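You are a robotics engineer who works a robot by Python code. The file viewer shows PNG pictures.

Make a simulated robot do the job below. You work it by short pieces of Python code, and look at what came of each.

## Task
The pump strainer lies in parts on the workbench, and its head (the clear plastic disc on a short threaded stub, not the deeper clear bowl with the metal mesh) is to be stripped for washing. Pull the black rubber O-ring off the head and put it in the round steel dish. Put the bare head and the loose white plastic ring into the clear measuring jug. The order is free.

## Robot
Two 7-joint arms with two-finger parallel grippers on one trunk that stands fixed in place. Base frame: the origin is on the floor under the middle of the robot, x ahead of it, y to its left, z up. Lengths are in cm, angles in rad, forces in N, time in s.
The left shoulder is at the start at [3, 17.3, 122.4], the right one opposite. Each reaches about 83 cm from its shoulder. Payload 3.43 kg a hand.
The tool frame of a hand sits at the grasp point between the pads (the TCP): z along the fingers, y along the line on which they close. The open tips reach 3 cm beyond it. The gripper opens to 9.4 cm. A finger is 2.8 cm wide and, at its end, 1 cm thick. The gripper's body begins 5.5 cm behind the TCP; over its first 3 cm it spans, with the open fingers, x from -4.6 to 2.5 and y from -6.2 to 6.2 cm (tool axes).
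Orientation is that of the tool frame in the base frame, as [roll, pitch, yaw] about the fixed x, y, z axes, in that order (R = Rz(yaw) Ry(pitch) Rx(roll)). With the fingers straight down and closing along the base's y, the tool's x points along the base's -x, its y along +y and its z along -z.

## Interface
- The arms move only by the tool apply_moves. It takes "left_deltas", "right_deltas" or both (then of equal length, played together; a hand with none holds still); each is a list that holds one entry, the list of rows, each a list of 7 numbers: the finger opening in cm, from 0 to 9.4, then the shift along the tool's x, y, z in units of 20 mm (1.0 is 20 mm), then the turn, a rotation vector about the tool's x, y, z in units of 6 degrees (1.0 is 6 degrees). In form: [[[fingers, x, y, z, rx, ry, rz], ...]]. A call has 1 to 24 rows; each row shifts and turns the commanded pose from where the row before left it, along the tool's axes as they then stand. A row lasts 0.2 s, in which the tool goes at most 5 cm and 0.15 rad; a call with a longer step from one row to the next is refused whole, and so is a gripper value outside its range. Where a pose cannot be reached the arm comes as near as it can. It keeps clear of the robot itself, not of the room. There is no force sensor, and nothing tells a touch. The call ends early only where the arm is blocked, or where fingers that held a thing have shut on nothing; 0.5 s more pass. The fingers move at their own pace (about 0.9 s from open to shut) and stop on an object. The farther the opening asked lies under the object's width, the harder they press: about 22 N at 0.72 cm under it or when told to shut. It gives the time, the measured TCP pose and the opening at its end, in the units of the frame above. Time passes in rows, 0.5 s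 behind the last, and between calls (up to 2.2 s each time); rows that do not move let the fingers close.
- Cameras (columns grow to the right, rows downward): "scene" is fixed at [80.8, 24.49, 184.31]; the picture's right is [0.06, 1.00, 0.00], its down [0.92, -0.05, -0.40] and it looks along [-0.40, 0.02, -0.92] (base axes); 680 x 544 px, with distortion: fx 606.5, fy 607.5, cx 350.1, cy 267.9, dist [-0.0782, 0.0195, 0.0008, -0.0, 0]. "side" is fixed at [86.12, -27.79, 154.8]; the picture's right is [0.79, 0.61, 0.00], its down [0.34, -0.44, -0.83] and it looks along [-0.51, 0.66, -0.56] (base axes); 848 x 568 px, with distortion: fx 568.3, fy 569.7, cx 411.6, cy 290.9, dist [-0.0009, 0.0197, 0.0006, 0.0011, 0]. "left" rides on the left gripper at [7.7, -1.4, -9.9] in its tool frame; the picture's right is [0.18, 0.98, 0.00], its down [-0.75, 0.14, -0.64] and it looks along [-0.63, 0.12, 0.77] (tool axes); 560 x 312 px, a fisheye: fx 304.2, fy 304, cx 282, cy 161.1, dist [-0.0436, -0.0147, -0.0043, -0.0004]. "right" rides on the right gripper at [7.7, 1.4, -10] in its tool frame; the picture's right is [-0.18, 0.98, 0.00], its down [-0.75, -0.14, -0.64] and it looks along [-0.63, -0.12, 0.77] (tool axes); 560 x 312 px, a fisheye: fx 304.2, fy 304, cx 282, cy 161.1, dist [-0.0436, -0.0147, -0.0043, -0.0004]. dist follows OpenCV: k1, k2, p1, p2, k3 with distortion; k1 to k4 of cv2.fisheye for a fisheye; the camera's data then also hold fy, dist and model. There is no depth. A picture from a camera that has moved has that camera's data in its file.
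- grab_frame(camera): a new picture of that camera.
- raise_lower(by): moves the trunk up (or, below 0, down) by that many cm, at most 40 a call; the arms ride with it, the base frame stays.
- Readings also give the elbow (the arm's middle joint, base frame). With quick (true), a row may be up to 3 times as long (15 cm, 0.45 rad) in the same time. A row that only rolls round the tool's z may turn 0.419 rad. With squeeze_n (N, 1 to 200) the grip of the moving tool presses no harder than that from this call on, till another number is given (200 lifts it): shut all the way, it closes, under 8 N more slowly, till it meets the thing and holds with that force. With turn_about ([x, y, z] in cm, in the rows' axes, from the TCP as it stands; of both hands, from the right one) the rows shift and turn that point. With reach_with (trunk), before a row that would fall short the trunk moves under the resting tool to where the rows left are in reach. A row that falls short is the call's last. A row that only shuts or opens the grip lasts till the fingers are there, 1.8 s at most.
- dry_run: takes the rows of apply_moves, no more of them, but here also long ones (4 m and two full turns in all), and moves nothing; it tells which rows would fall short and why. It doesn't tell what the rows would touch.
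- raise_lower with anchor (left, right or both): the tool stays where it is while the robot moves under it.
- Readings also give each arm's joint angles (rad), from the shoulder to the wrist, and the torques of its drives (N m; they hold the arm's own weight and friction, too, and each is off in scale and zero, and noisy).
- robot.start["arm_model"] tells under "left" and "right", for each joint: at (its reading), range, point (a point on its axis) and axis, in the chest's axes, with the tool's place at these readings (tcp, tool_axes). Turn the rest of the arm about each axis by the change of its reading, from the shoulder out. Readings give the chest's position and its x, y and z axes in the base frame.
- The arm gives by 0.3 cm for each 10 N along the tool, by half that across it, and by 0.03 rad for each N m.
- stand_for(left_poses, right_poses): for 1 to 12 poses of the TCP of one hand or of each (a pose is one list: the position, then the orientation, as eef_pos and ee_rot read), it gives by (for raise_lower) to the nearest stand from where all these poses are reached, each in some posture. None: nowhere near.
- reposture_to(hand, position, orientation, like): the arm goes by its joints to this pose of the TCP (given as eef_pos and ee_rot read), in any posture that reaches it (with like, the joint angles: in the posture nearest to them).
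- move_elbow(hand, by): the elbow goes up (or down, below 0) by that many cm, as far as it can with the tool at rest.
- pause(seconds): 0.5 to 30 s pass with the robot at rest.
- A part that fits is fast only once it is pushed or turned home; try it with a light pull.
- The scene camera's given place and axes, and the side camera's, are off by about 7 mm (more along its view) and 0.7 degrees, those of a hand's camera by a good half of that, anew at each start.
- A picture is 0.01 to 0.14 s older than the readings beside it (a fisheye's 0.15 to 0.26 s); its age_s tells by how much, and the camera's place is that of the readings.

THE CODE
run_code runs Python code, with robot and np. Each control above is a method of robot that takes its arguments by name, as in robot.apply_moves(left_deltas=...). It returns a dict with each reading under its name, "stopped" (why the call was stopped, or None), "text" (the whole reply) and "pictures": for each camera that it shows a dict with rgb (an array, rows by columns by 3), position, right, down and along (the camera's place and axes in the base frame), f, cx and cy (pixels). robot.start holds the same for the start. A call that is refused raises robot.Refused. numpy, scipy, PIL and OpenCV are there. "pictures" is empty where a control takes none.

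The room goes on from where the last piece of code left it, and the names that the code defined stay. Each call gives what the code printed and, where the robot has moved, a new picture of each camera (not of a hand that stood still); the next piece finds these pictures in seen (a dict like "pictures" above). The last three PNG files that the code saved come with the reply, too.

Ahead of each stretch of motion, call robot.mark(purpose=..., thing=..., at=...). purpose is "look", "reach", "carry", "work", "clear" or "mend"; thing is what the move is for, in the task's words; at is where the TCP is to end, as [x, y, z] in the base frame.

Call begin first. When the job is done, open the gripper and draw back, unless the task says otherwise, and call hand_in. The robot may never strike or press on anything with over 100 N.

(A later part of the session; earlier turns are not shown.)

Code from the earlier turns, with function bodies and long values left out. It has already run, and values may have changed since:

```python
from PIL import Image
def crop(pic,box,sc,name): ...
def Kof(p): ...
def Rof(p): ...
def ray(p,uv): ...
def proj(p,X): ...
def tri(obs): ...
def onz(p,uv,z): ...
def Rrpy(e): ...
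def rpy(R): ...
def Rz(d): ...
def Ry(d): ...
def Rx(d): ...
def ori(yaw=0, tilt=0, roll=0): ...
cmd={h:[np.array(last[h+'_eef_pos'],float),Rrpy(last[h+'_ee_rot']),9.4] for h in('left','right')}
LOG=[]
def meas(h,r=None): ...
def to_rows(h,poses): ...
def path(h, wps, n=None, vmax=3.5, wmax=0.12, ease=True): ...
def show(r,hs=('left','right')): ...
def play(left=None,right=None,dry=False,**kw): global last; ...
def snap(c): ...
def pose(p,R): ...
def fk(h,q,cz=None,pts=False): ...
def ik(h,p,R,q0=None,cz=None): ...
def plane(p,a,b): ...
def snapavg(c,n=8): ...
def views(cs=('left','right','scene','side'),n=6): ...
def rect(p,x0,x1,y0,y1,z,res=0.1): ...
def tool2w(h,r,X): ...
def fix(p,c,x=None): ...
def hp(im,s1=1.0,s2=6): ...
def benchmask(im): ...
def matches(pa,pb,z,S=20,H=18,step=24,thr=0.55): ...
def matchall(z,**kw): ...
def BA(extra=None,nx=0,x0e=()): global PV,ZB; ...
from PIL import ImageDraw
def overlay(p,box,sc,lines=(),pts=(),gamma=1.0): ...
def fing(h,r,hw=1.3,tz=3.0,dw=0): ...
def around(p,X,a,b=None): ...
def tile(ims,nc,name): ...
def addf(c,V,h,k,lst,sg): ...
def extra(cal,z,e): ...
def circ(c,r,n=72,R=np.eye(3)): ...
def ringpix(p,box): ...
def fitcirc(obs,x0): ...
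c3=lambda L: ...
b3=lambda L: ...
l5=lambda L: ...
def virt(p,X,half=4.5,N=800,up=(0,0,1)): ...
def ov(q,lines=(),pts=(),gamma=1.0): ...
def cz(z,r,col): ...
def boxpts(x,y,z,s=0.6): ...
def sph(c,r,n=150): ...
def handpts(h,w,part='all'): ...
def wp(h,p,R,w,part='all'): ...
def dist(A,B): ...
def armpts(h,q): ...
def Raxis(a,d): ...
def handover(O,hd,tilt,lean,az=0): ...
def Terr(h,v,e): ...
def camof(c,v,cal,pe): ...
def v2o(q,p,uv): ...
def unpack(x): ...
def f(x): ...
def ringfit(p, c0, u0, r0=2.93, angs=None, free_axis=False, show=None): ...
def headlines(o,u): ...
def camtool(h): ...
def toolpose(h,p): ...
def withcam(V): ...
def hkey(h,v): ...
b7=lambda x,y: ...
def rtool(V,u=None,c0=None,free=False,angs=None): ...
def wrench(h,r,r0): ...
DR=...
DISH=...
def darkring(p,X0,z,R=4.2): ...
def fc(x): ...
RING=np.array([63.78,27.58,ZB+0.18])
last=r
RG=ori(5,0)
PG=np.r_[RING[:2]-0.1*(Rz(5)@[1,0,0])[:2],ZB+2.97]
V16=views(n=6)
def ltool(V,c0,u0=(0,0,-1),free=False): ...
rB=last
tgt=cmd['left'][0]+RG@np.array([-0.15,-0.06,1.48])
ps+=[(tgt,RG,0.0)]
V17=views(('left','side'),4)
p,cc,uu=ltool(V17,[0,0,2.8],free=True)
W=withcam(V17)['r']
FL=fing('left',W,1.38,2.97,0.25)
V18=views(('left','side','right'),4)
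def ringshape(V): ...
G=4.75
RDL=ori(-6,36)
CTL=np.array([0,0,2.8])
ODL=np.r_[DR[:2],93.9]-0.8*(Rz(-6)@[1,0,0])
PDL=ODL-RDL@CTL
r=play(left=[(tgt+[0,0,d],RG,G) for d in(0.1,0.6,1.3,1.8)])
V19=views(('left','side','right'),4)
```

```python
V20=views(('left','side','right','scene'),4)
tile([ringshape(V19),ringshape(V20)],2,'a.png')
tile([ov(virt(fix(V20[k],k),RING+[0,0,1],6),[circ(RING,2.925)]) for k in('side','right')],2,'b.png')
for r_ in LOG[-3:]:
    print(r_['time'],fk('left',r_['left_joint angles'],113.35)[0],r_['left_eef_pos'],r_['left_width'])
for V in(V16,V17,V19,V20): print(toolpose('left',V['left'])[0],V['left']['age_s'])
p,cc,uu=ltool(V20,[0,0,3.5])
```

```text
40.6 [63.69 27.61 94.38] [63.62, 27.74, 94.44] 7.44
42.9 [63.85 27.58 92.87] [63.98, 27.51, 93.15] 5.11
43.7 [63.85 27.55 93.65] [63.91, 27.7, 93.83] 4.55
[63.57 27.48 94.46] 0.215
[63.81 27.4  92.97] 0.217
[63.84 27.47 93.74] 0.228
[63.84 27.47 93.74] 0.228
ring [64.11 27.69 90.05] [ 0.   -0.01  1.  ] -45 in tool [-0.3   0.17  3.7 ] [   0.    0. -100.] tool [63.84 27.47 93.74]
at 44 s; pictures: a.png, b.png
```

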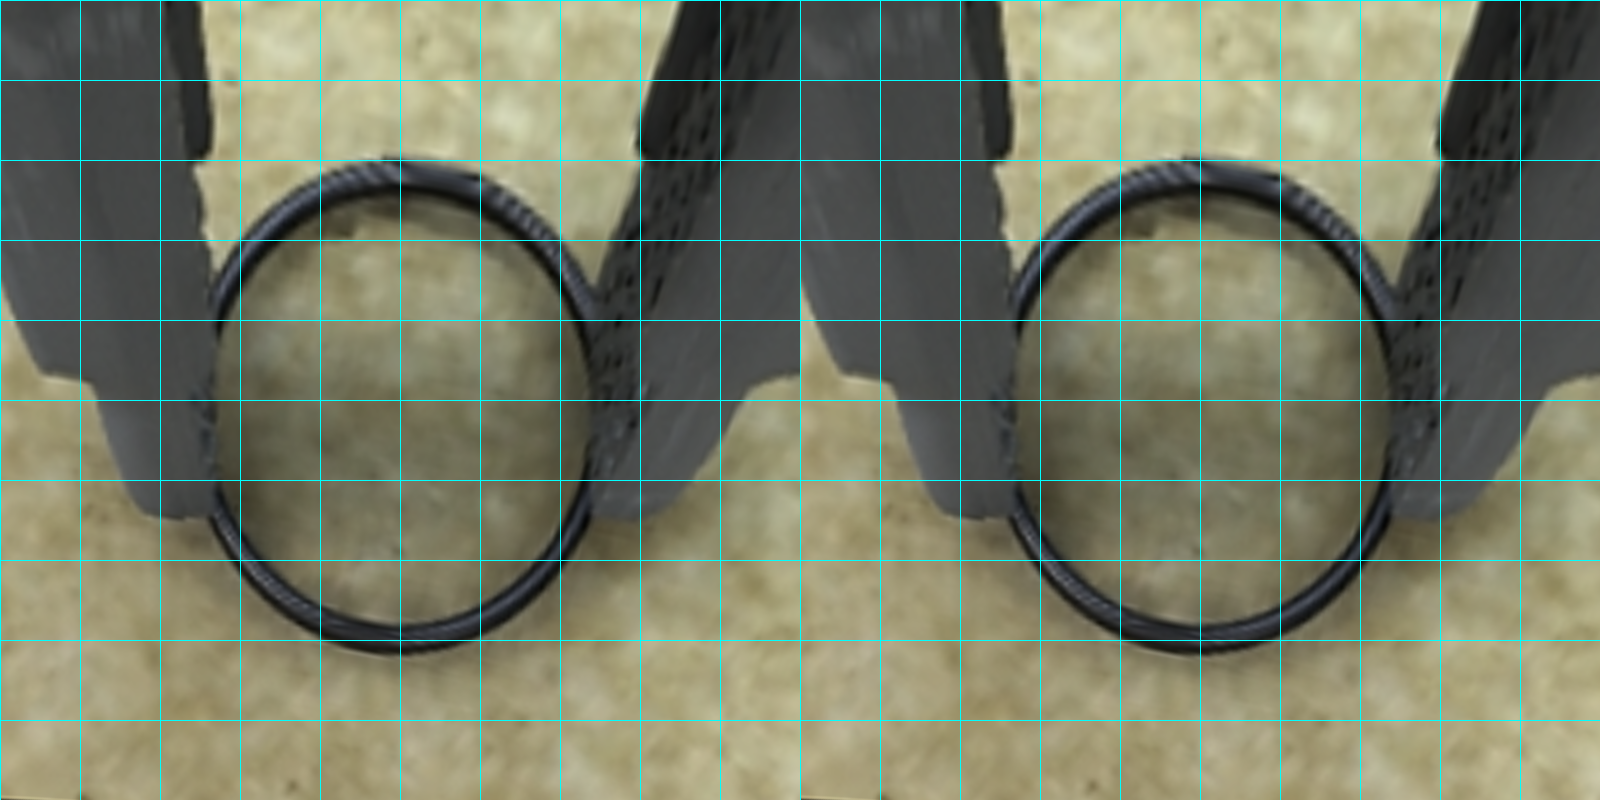

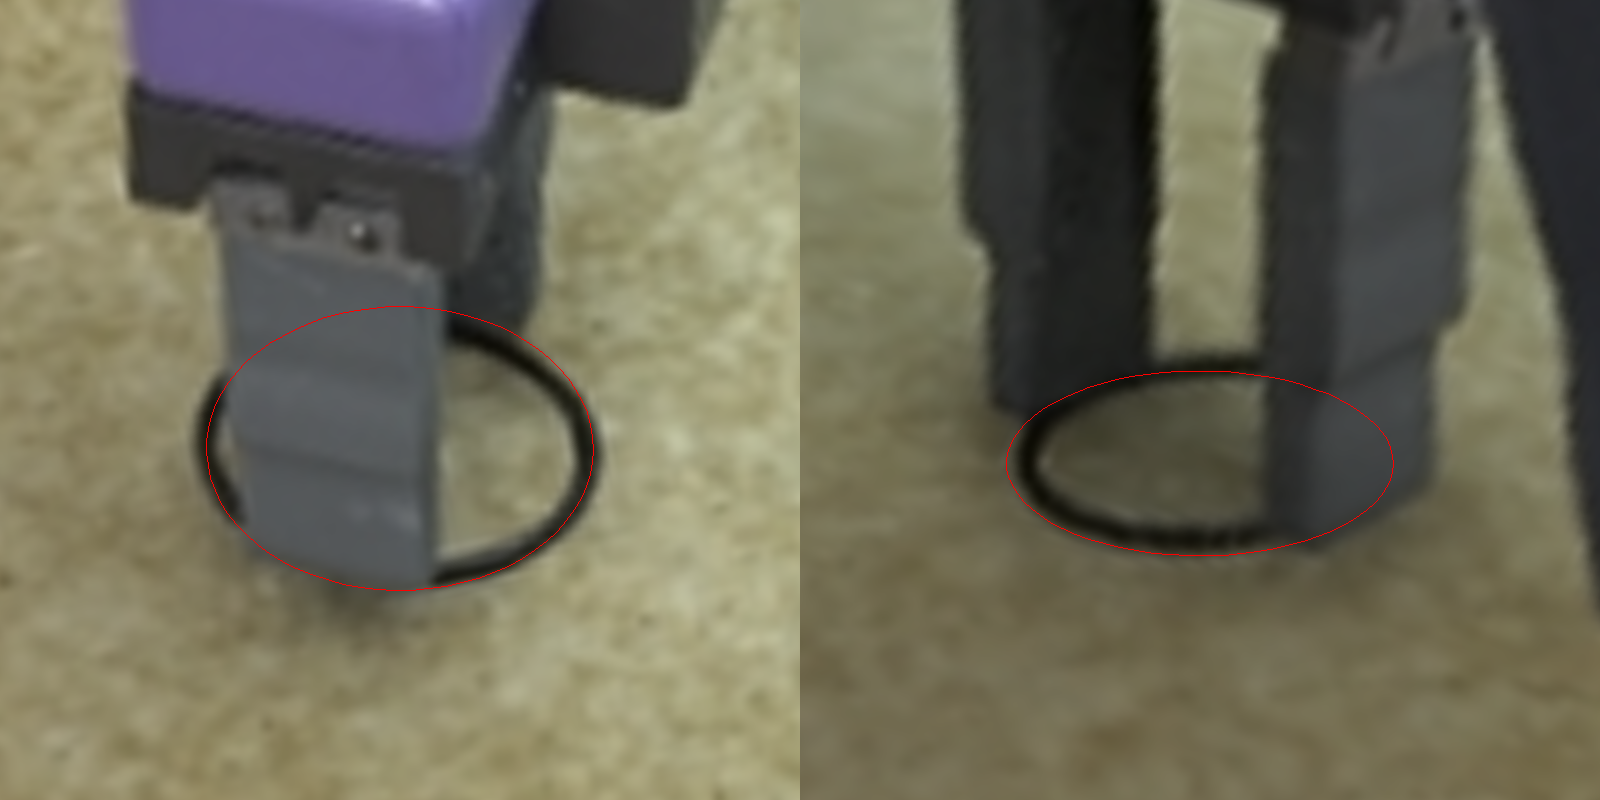

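```python
cmd['left']=[tgt+[0,0,0.78],RG,4.55]
robot.mark(purpose='mend',thing='pick up the fallen black rubber O-ring',at=[float(x) for x in PG])
rB=last
t2=tgt+[0,0,-0.15]
r=play(left=[(cmd['left'][0],RG,7.0),(t2+[0,0,0.3],RG,7.0),(t2,RG,7.0)],squeeze_n=7)
print('fk',fk('left',r['left_joint angles'],113.35)[0],'free would be 92.72; force',wrench('left',r,rB))
V21=views(('left','side','right'),4)
p,cc,uu=ltool(V21,[0,0,2.8])
tile([ringshape(V21),ov(virt(fix(V21['right'],'right'),RING+[0,0,1],6))],2,'a.png')
```

```text
t 45.1 stopped None chest [-0.06, -0.0, 113.52]
left pos [63.89 27.52 93.01] err [ 0.05 -0.    0.03] rot err deg [0.08 0.12 0.19] w 7.07 
  q [0.138, 1.262, -0.07, 0.529, -0.291, 1.306, 0.003] tau [-6.43, -17.21, 0.92, -4.68, 0.04, 0.06, -0.05] elbow [34.54, 23.74, 117.93]
fk [63.85 27.52 92.79] free would be 92.72; force [ 0.74  0.26 -3.64]
ring [63.87 27.43 90.32] [-0. -0.  1.] -134 in tool [-0.03  0.    2.81] [  -0.   -0. -100.] tool [63.84 27.42 93.13]
at 45 s; pictures: scene, left, side, a.png
```

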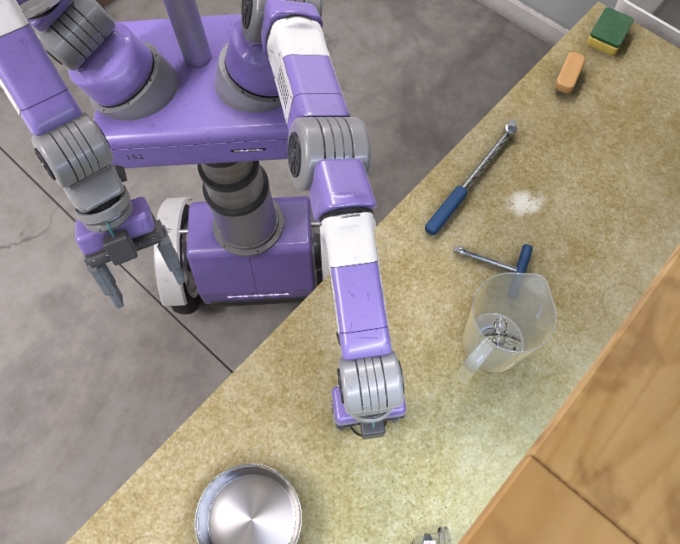

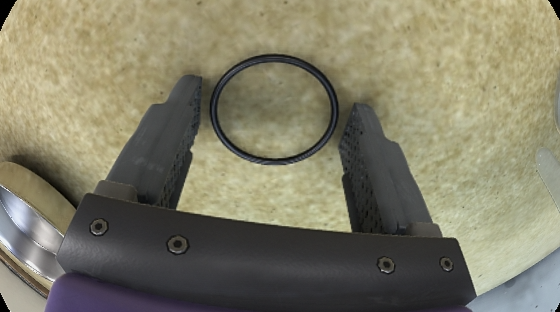

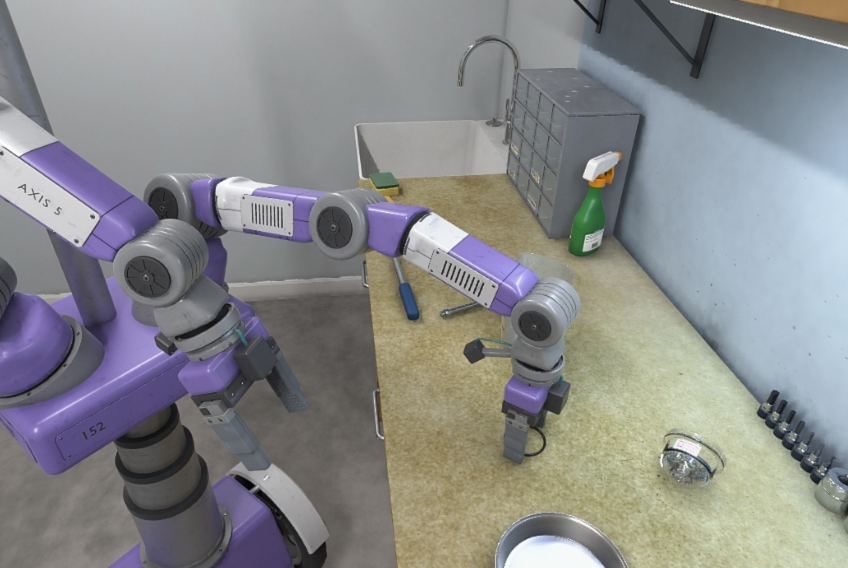

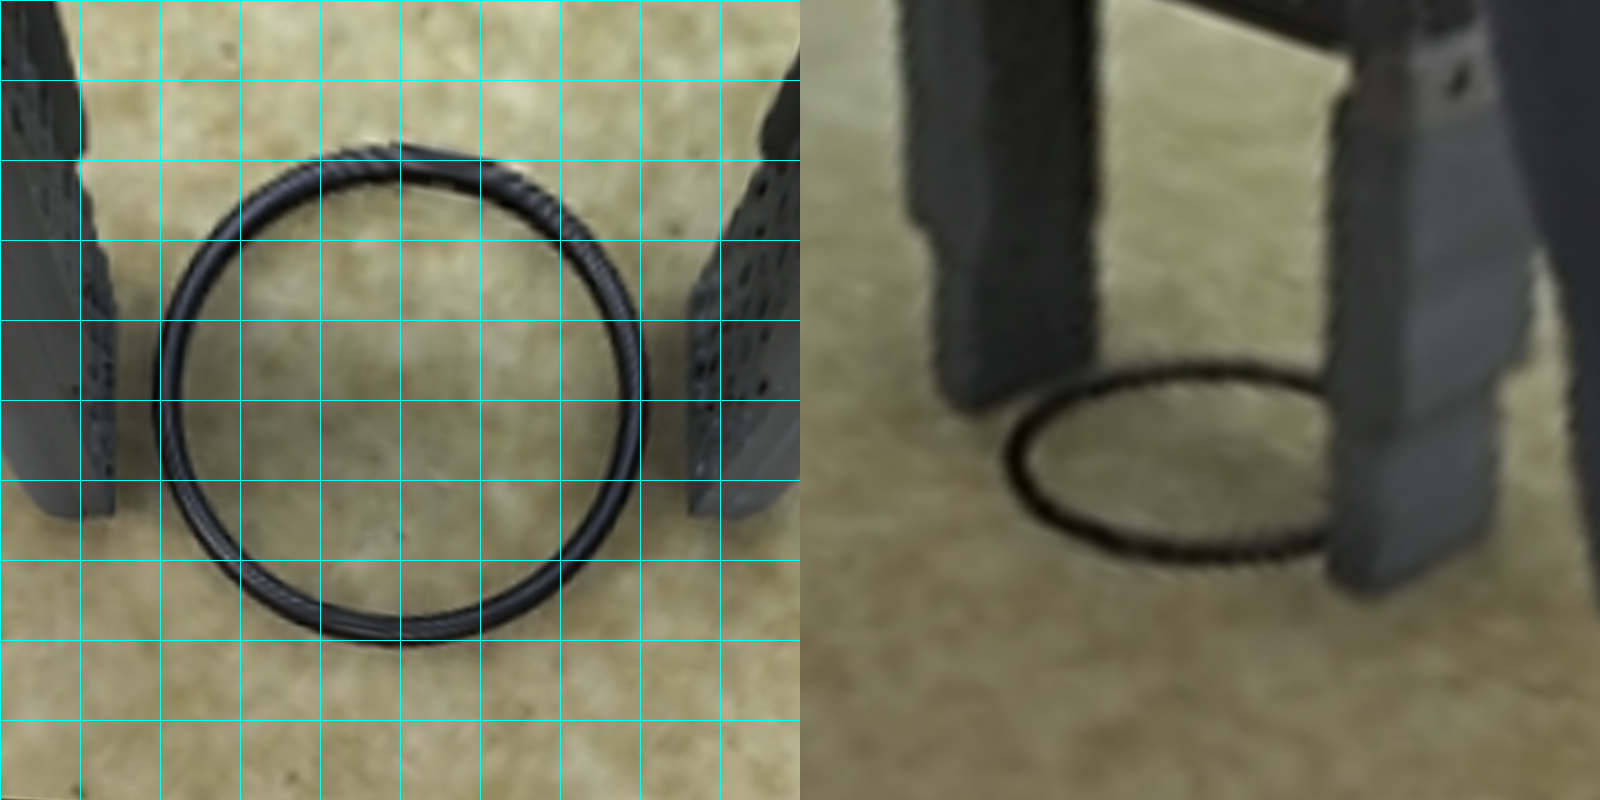

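```python
G=5.5
r=play(left=[(t2,RG,G),(t2,RG,G)],squeeze_n=7)
V22=views(('left','right'),4)
tile([ringshape(V21),ringshape(V22)],2,'a.png')
```

```text
t 46.7 stopped None chest [-0.06, -0.0, 113.51]
left pos [63.86 27.5  93.  ] err [ 0.02 -0.02  0.02] rot err deg [0.03 0.   0.25] w 5.39 
  q [0.14, 1.255, -0.07, 0.543, -0.29, 1.297, 0.007] tau [-5.97, -17.91, 0.63, -4.94, 0.06, 0.11, -0.11] elbow [34.3, 23.76, 118.43]
at 47 s; pictures: scene, left, side, a.png
```

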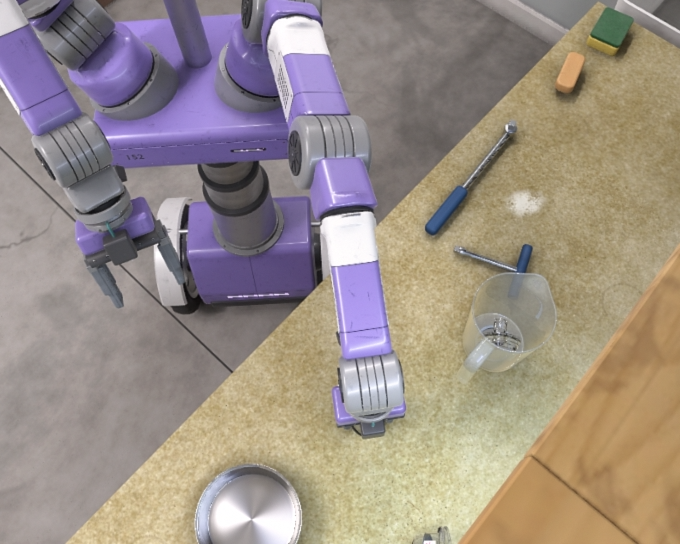

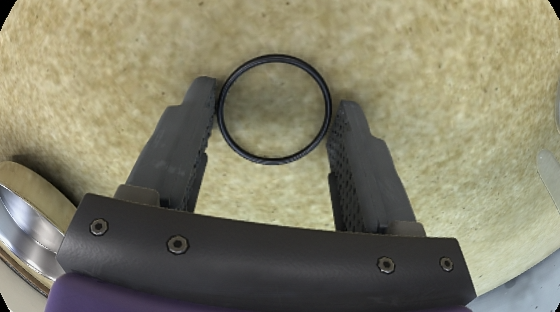

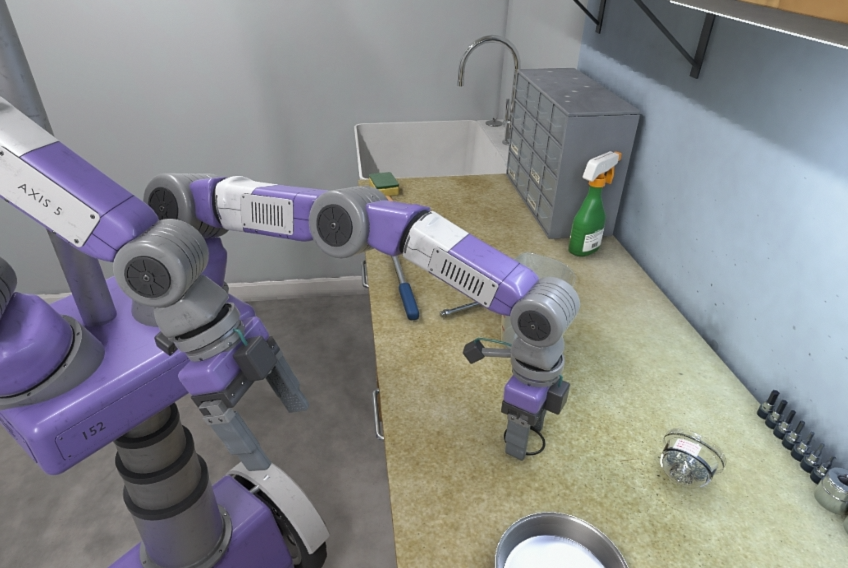

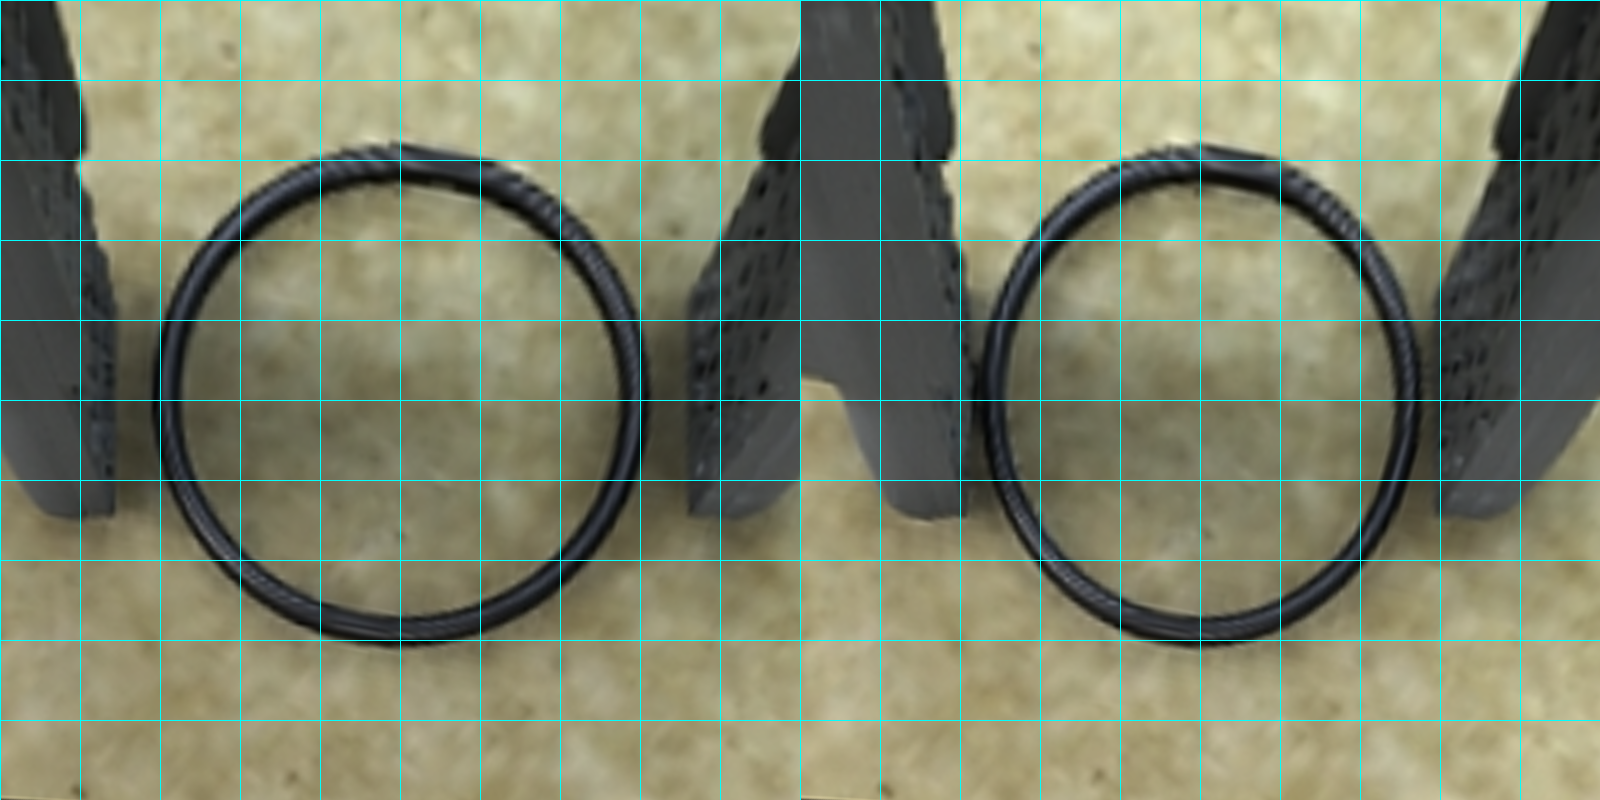

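```python
robot.mark(purpose='carry',thing='black rubber O-ring into the round steel dish',at=[float(x) for x in PDL])
r=play(left=[(t2+[0,0,d],RG,G) for d in(0.01,0.03,0.06,0.15,0.4,0.8,1.3,1.7)])
V23=views(('left','side','right'),4)
tile([ringshape(V22),ringshape(V23)],2,'a.png')
tile([ov(virt(fix(V23[k],k),RING+[0,0,1],6),[circ(RING,2.925)]) for k in('side','right')],2,'b.png')
```

```text
t 48.6 stopped None chest [-0.04, 0.02, 113.51]
left pos [63.88 27.56 94.4 ] err [ 0.04  0.04 -0.28] rot err deg [0.03 0.   0.25] w 5.4 
  q [0.131, 1.234, -0.07, 0.536, -0.29, 1.325, 0.005] tau [-7.33, -19.51, 1.02, -6.37, 0.11, 0.19, -0.15] elbow [34.09, 23.97, 119.01]
at 49 s; pictures: scene, left, side, a.png, b.png
```

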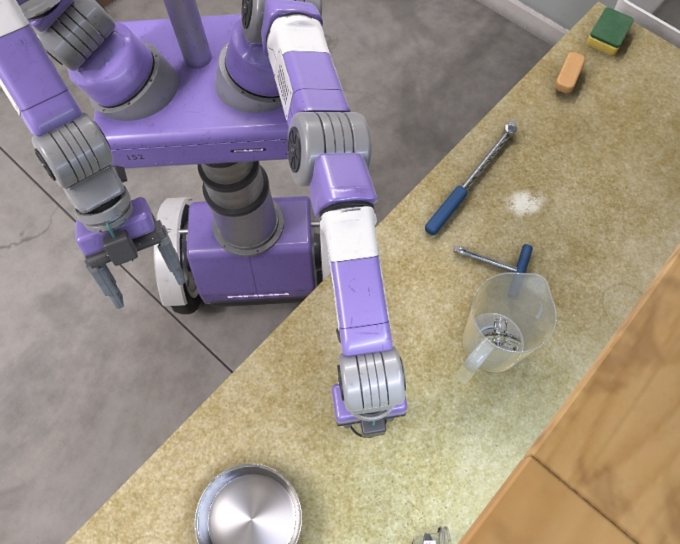

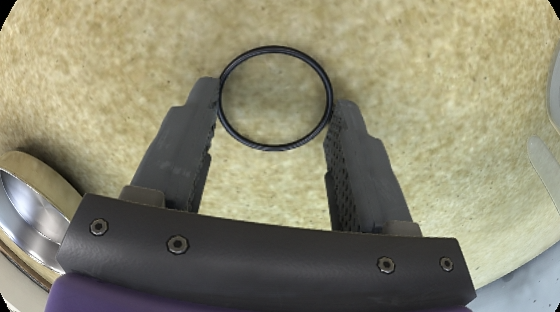

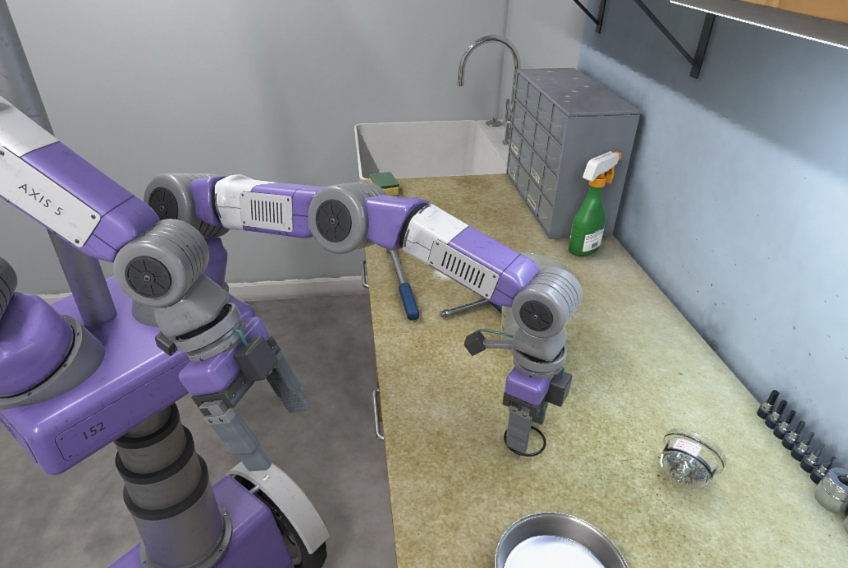

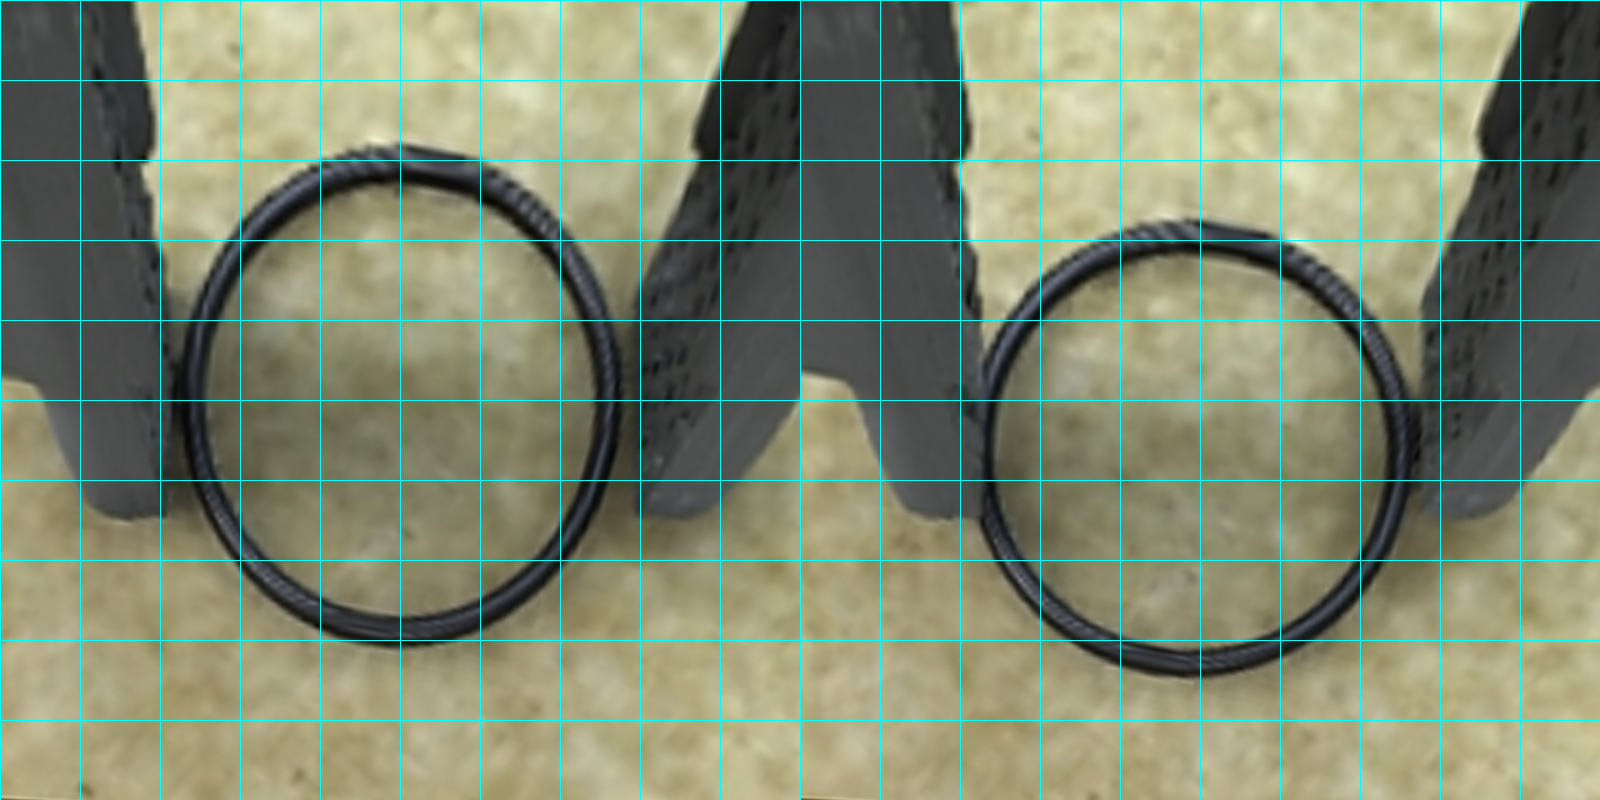

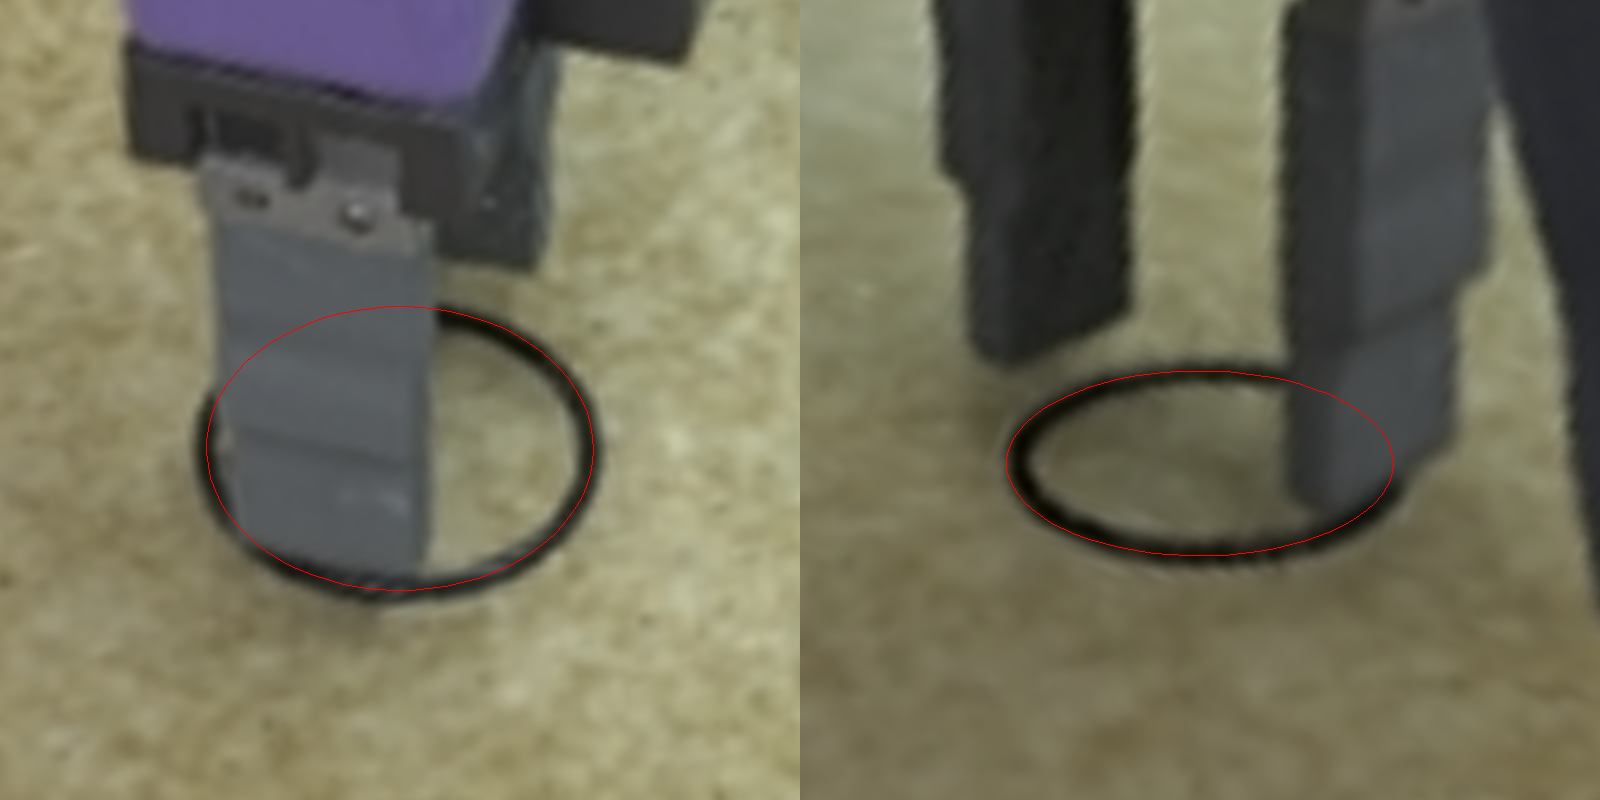

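```python
p,cc,uu=ltool(V23,[0,0,4.3])
pm,Rm=toolpose('left',V23['left']); ct=Rm.T@(cc-pm)
t3=t2+RG@np.array([np.clip(ct[0],-.2,.2),np.clip(ct[1],-.2,.2)-2.8,0])
robot.mark(purpose='mend',thing='pinch the cord of the fallen black rubber O-ring',at=[float(x) for x in t3])
rB=last
c0=cmd['left'][0]
ps=[(c0*0.6+0.4*(t3+[0,0,1.7]),RG,2.6),(t3+[0,0.3,1.4],RG,2.6),(t3+[0,0,0.9],RG,2.6),(t3+[0,0,0.3],RG,2.6),(t3,RG,2.6)]
r=play(left=ps,squeeze_n=12)
print('fk',fk('left',r['left_joint angles'],113.35)[0],'force',wrench('left',r,rB))
V24=views(('left','side','right'),4)
def ringshape(V):
    p=fix(V['left'],'left'); pm,Rm=toolpose('left',V['left'])
    q=dict(p);q['position']=Rm.T@(p['position']-pm)
    for k in('right','down','along'): q[k]=Rm.T@p[k]
    im=Image.fromarray(rect(q,-5,5,-3,7,2.8,0.0125)); d=ImageDraw.Draw(im)
    for k in range(11): d.line((k*80,0,k*80,800),fill='cyan');d.line((0,k*80,800,k*80),fill='cyan')
    return im
tile([ringshape(V24),ov(virt(fix(V24['right'],'right'),RING+[0,-1,1],6))],2,'a.png')
```

```text
ring [64.02 27.44 90.42] [-0. -0.  1.] -125 in tool [-0.1  -0.03  4.13] [   0.   -0. -100.] tool [63.9  27.46 94.55]
t 50.2 stopped None chest [-0.06, -0.0, 113.51]
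left pos [64.29 24.71 92.99] err [ 0.11 -0.01  0.01] rot err deg [-0.   -0.23  0.19] w 2.54 
  q [0.094, 1.265, -0.073, 0.552, -0.29, 1.292, 0.052] tau [-5.44, -17.68, 0.41, -4.58, -0.12, 0.06, -0.13] elbow [34.72, 22.36, 118.33]
fk [64.21 24.76 92.87] force [ 0.5   1.29 -5.03]
at 50 s; pictures: scene, left, side, a.png
```

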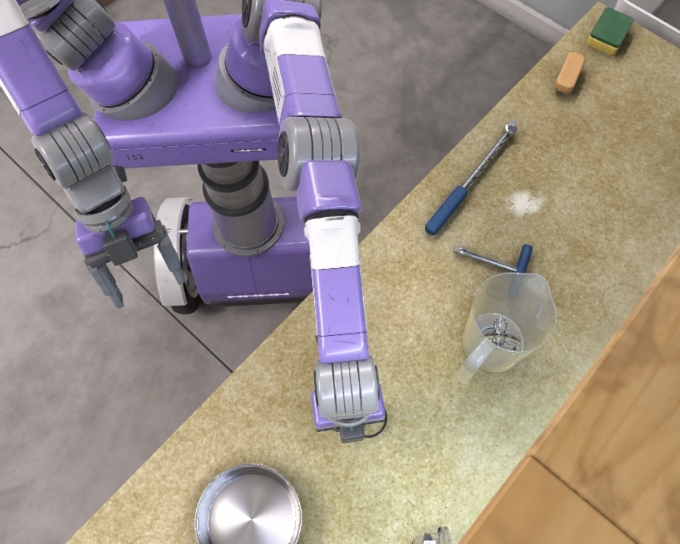

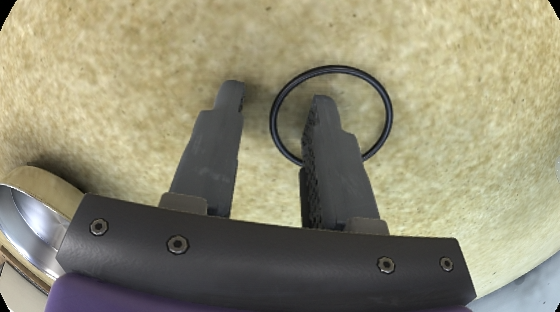

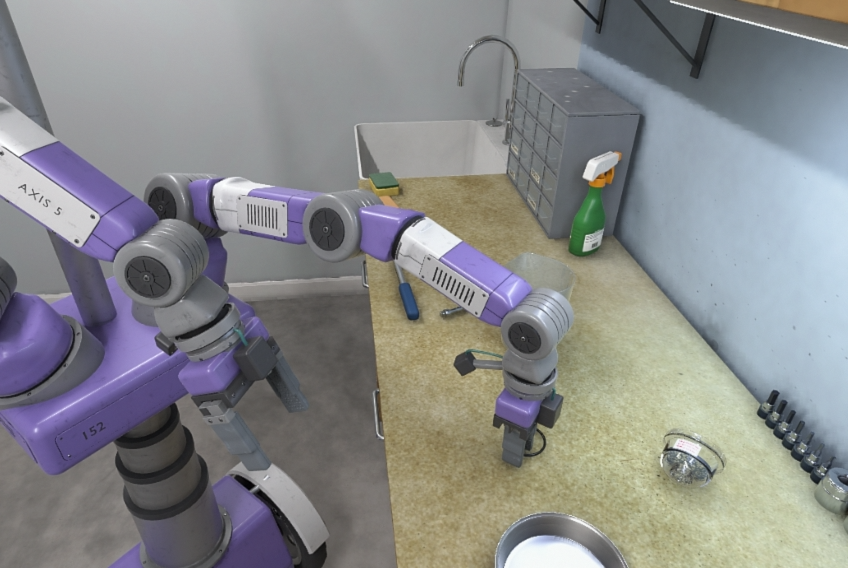

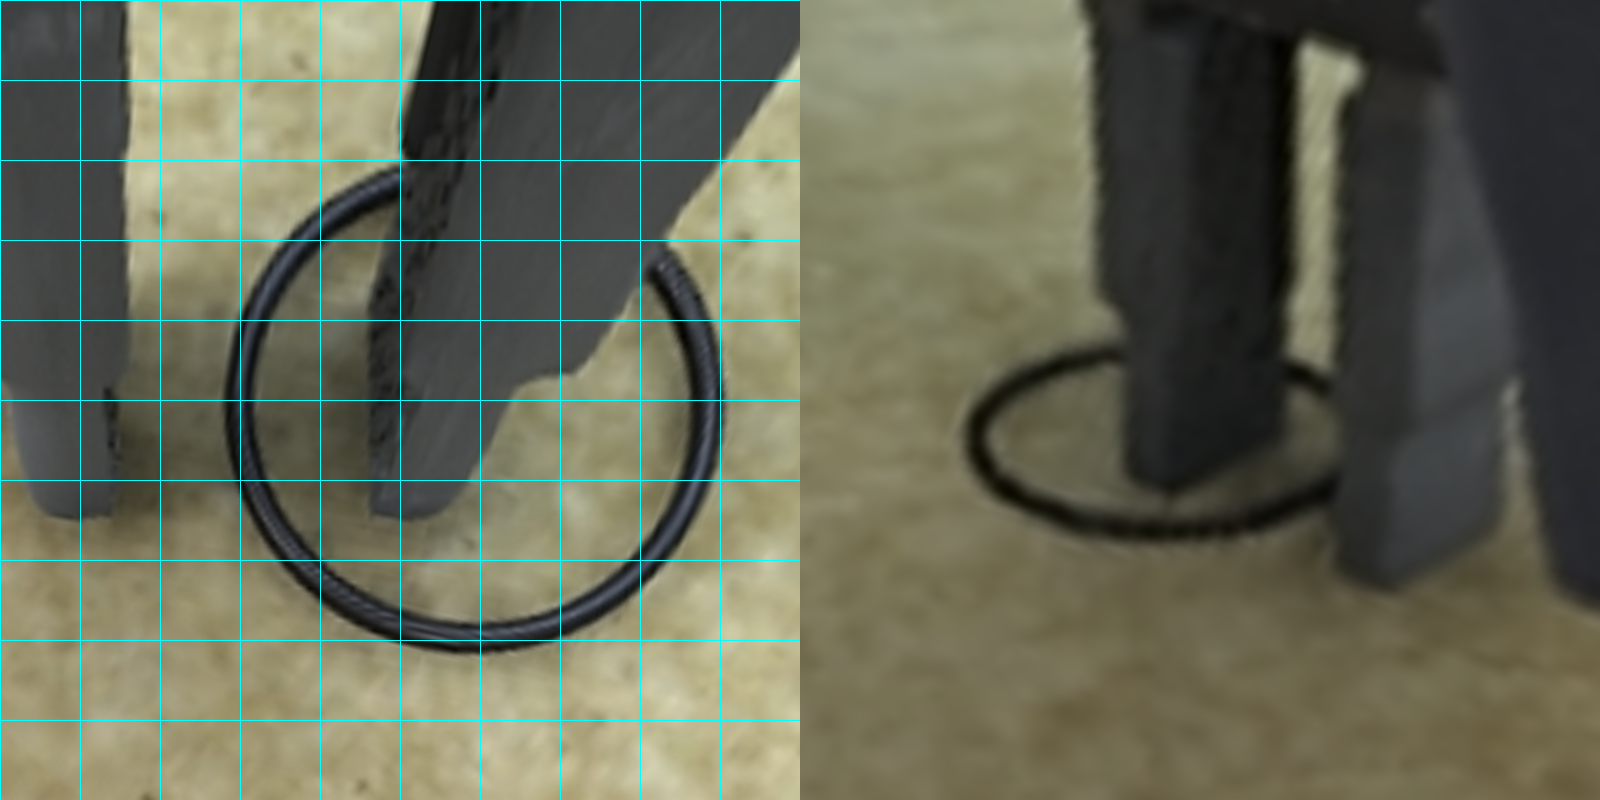

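```python
r=play(left=[(t3,RG,0.0),(t3,RG,0.0)],squeeze_n=12)
V25=views(('left','right'),4)
tile([ringshape(V25),ov(virt(fix(V25['right'],'right'),RING+[0,-1,1],6))],2,'a.png')
```

```text
t 51.8 stopped None chest [-0.06, 0.01, 113.51]
left pos [64.29 24.7  92.98] err [ 0.11 -0.02  0.  ] rot err deg [ 0.11 -0.22  0.31] w 0.61 
  q [0.093, 1.269, -0.075, 0.546, -0.29, 1.295, 0.054] tau [-6.01, -16.93, 0.54, -4.7, 0.08, 0.14, -0.09] elbow [34.94, 22.6, 118.36]
at 52 s; pictures: scene, left, side, a.png
```

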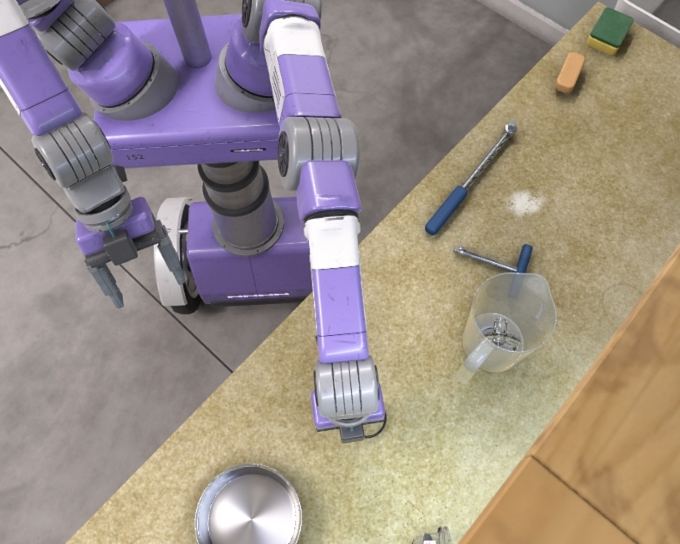

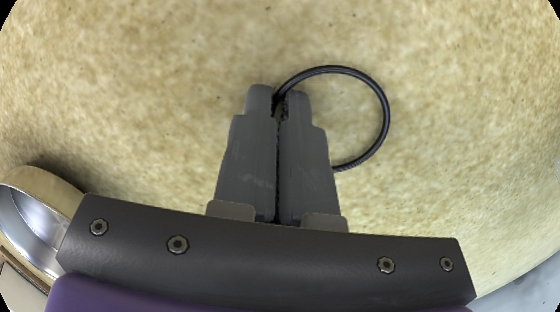

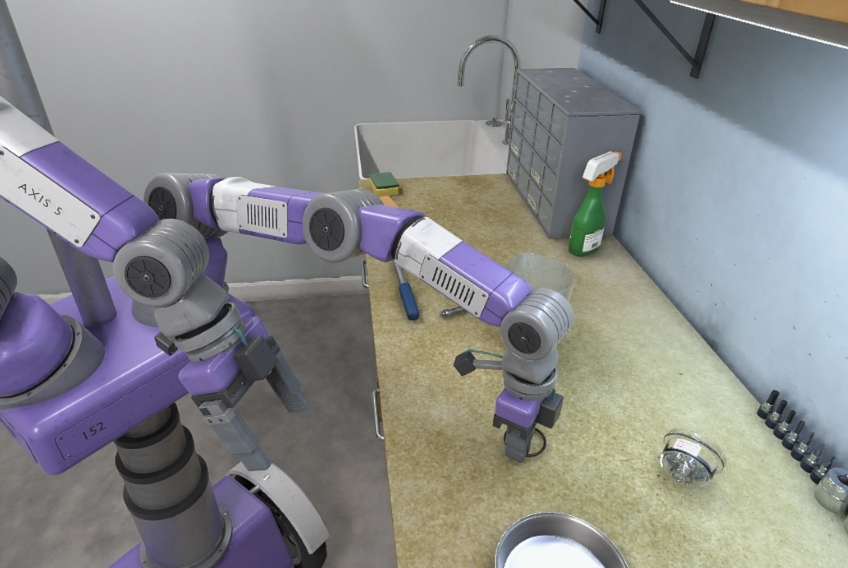

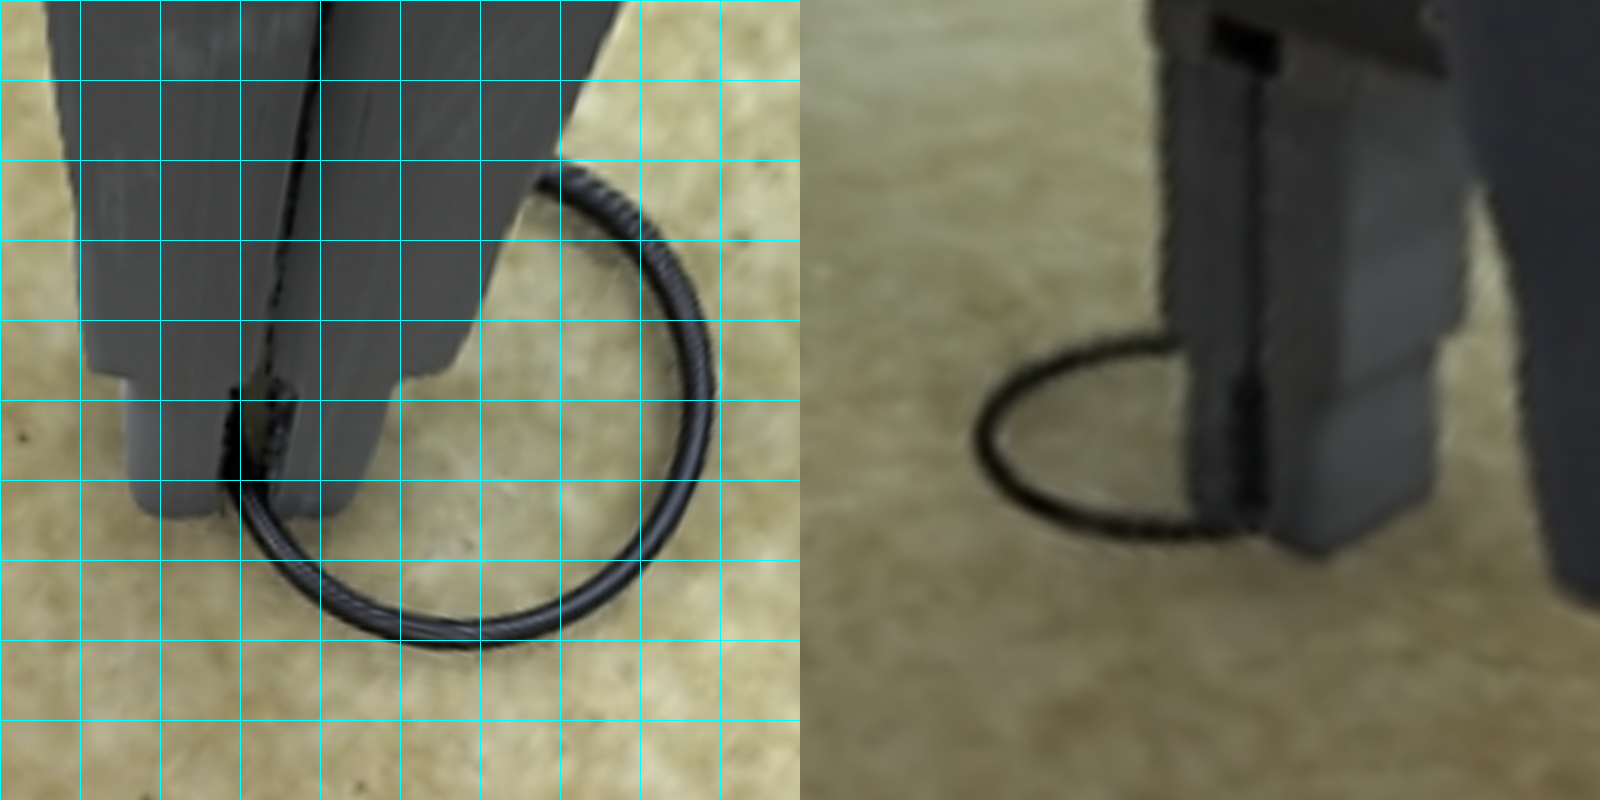

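```python
CTL=np.array([0,2.8,2.8]); RDL=ori(-7,36); ODL=np.r_[DR[:2],93.7]+Rz(-7)@[-0.7,0.7,0]; PDL=ODL-RDL@CTL
robot.mark(purpose='carry',thing='black rubber O-ring into the round steel dish',at=[float(x) for x in PDL])
r=play(left=[(t3+[0,0,d],RG,0.0) for d in(0.3,0.9,1.6,2.1)])
V26=views(('left','right'),4)
tile([ringshape(V26),ov(virt(fix(V26['right'],'right'),RING+[0,-1,1],6))],2,'a.png')
```

```text
t 53.0 stopped None chest [-0.04, 0.02, 113.51]
left pos [64.15 24.72 94.87] err [-0.03  0.   -0.21] rot err deg [ 0.23 -0.27  0.31] w 0.62 
  q [0.082, 1.237, -0.075, 0.55, -0.288, 1.325, 0.054] tau [-7.17, -18.73, 1.09, -5.97, 0.13, 0.17, -0.12] elbow [34.37, 22.67, 119.12]
at 53 s; pictures: scene, left, side, a.png
```

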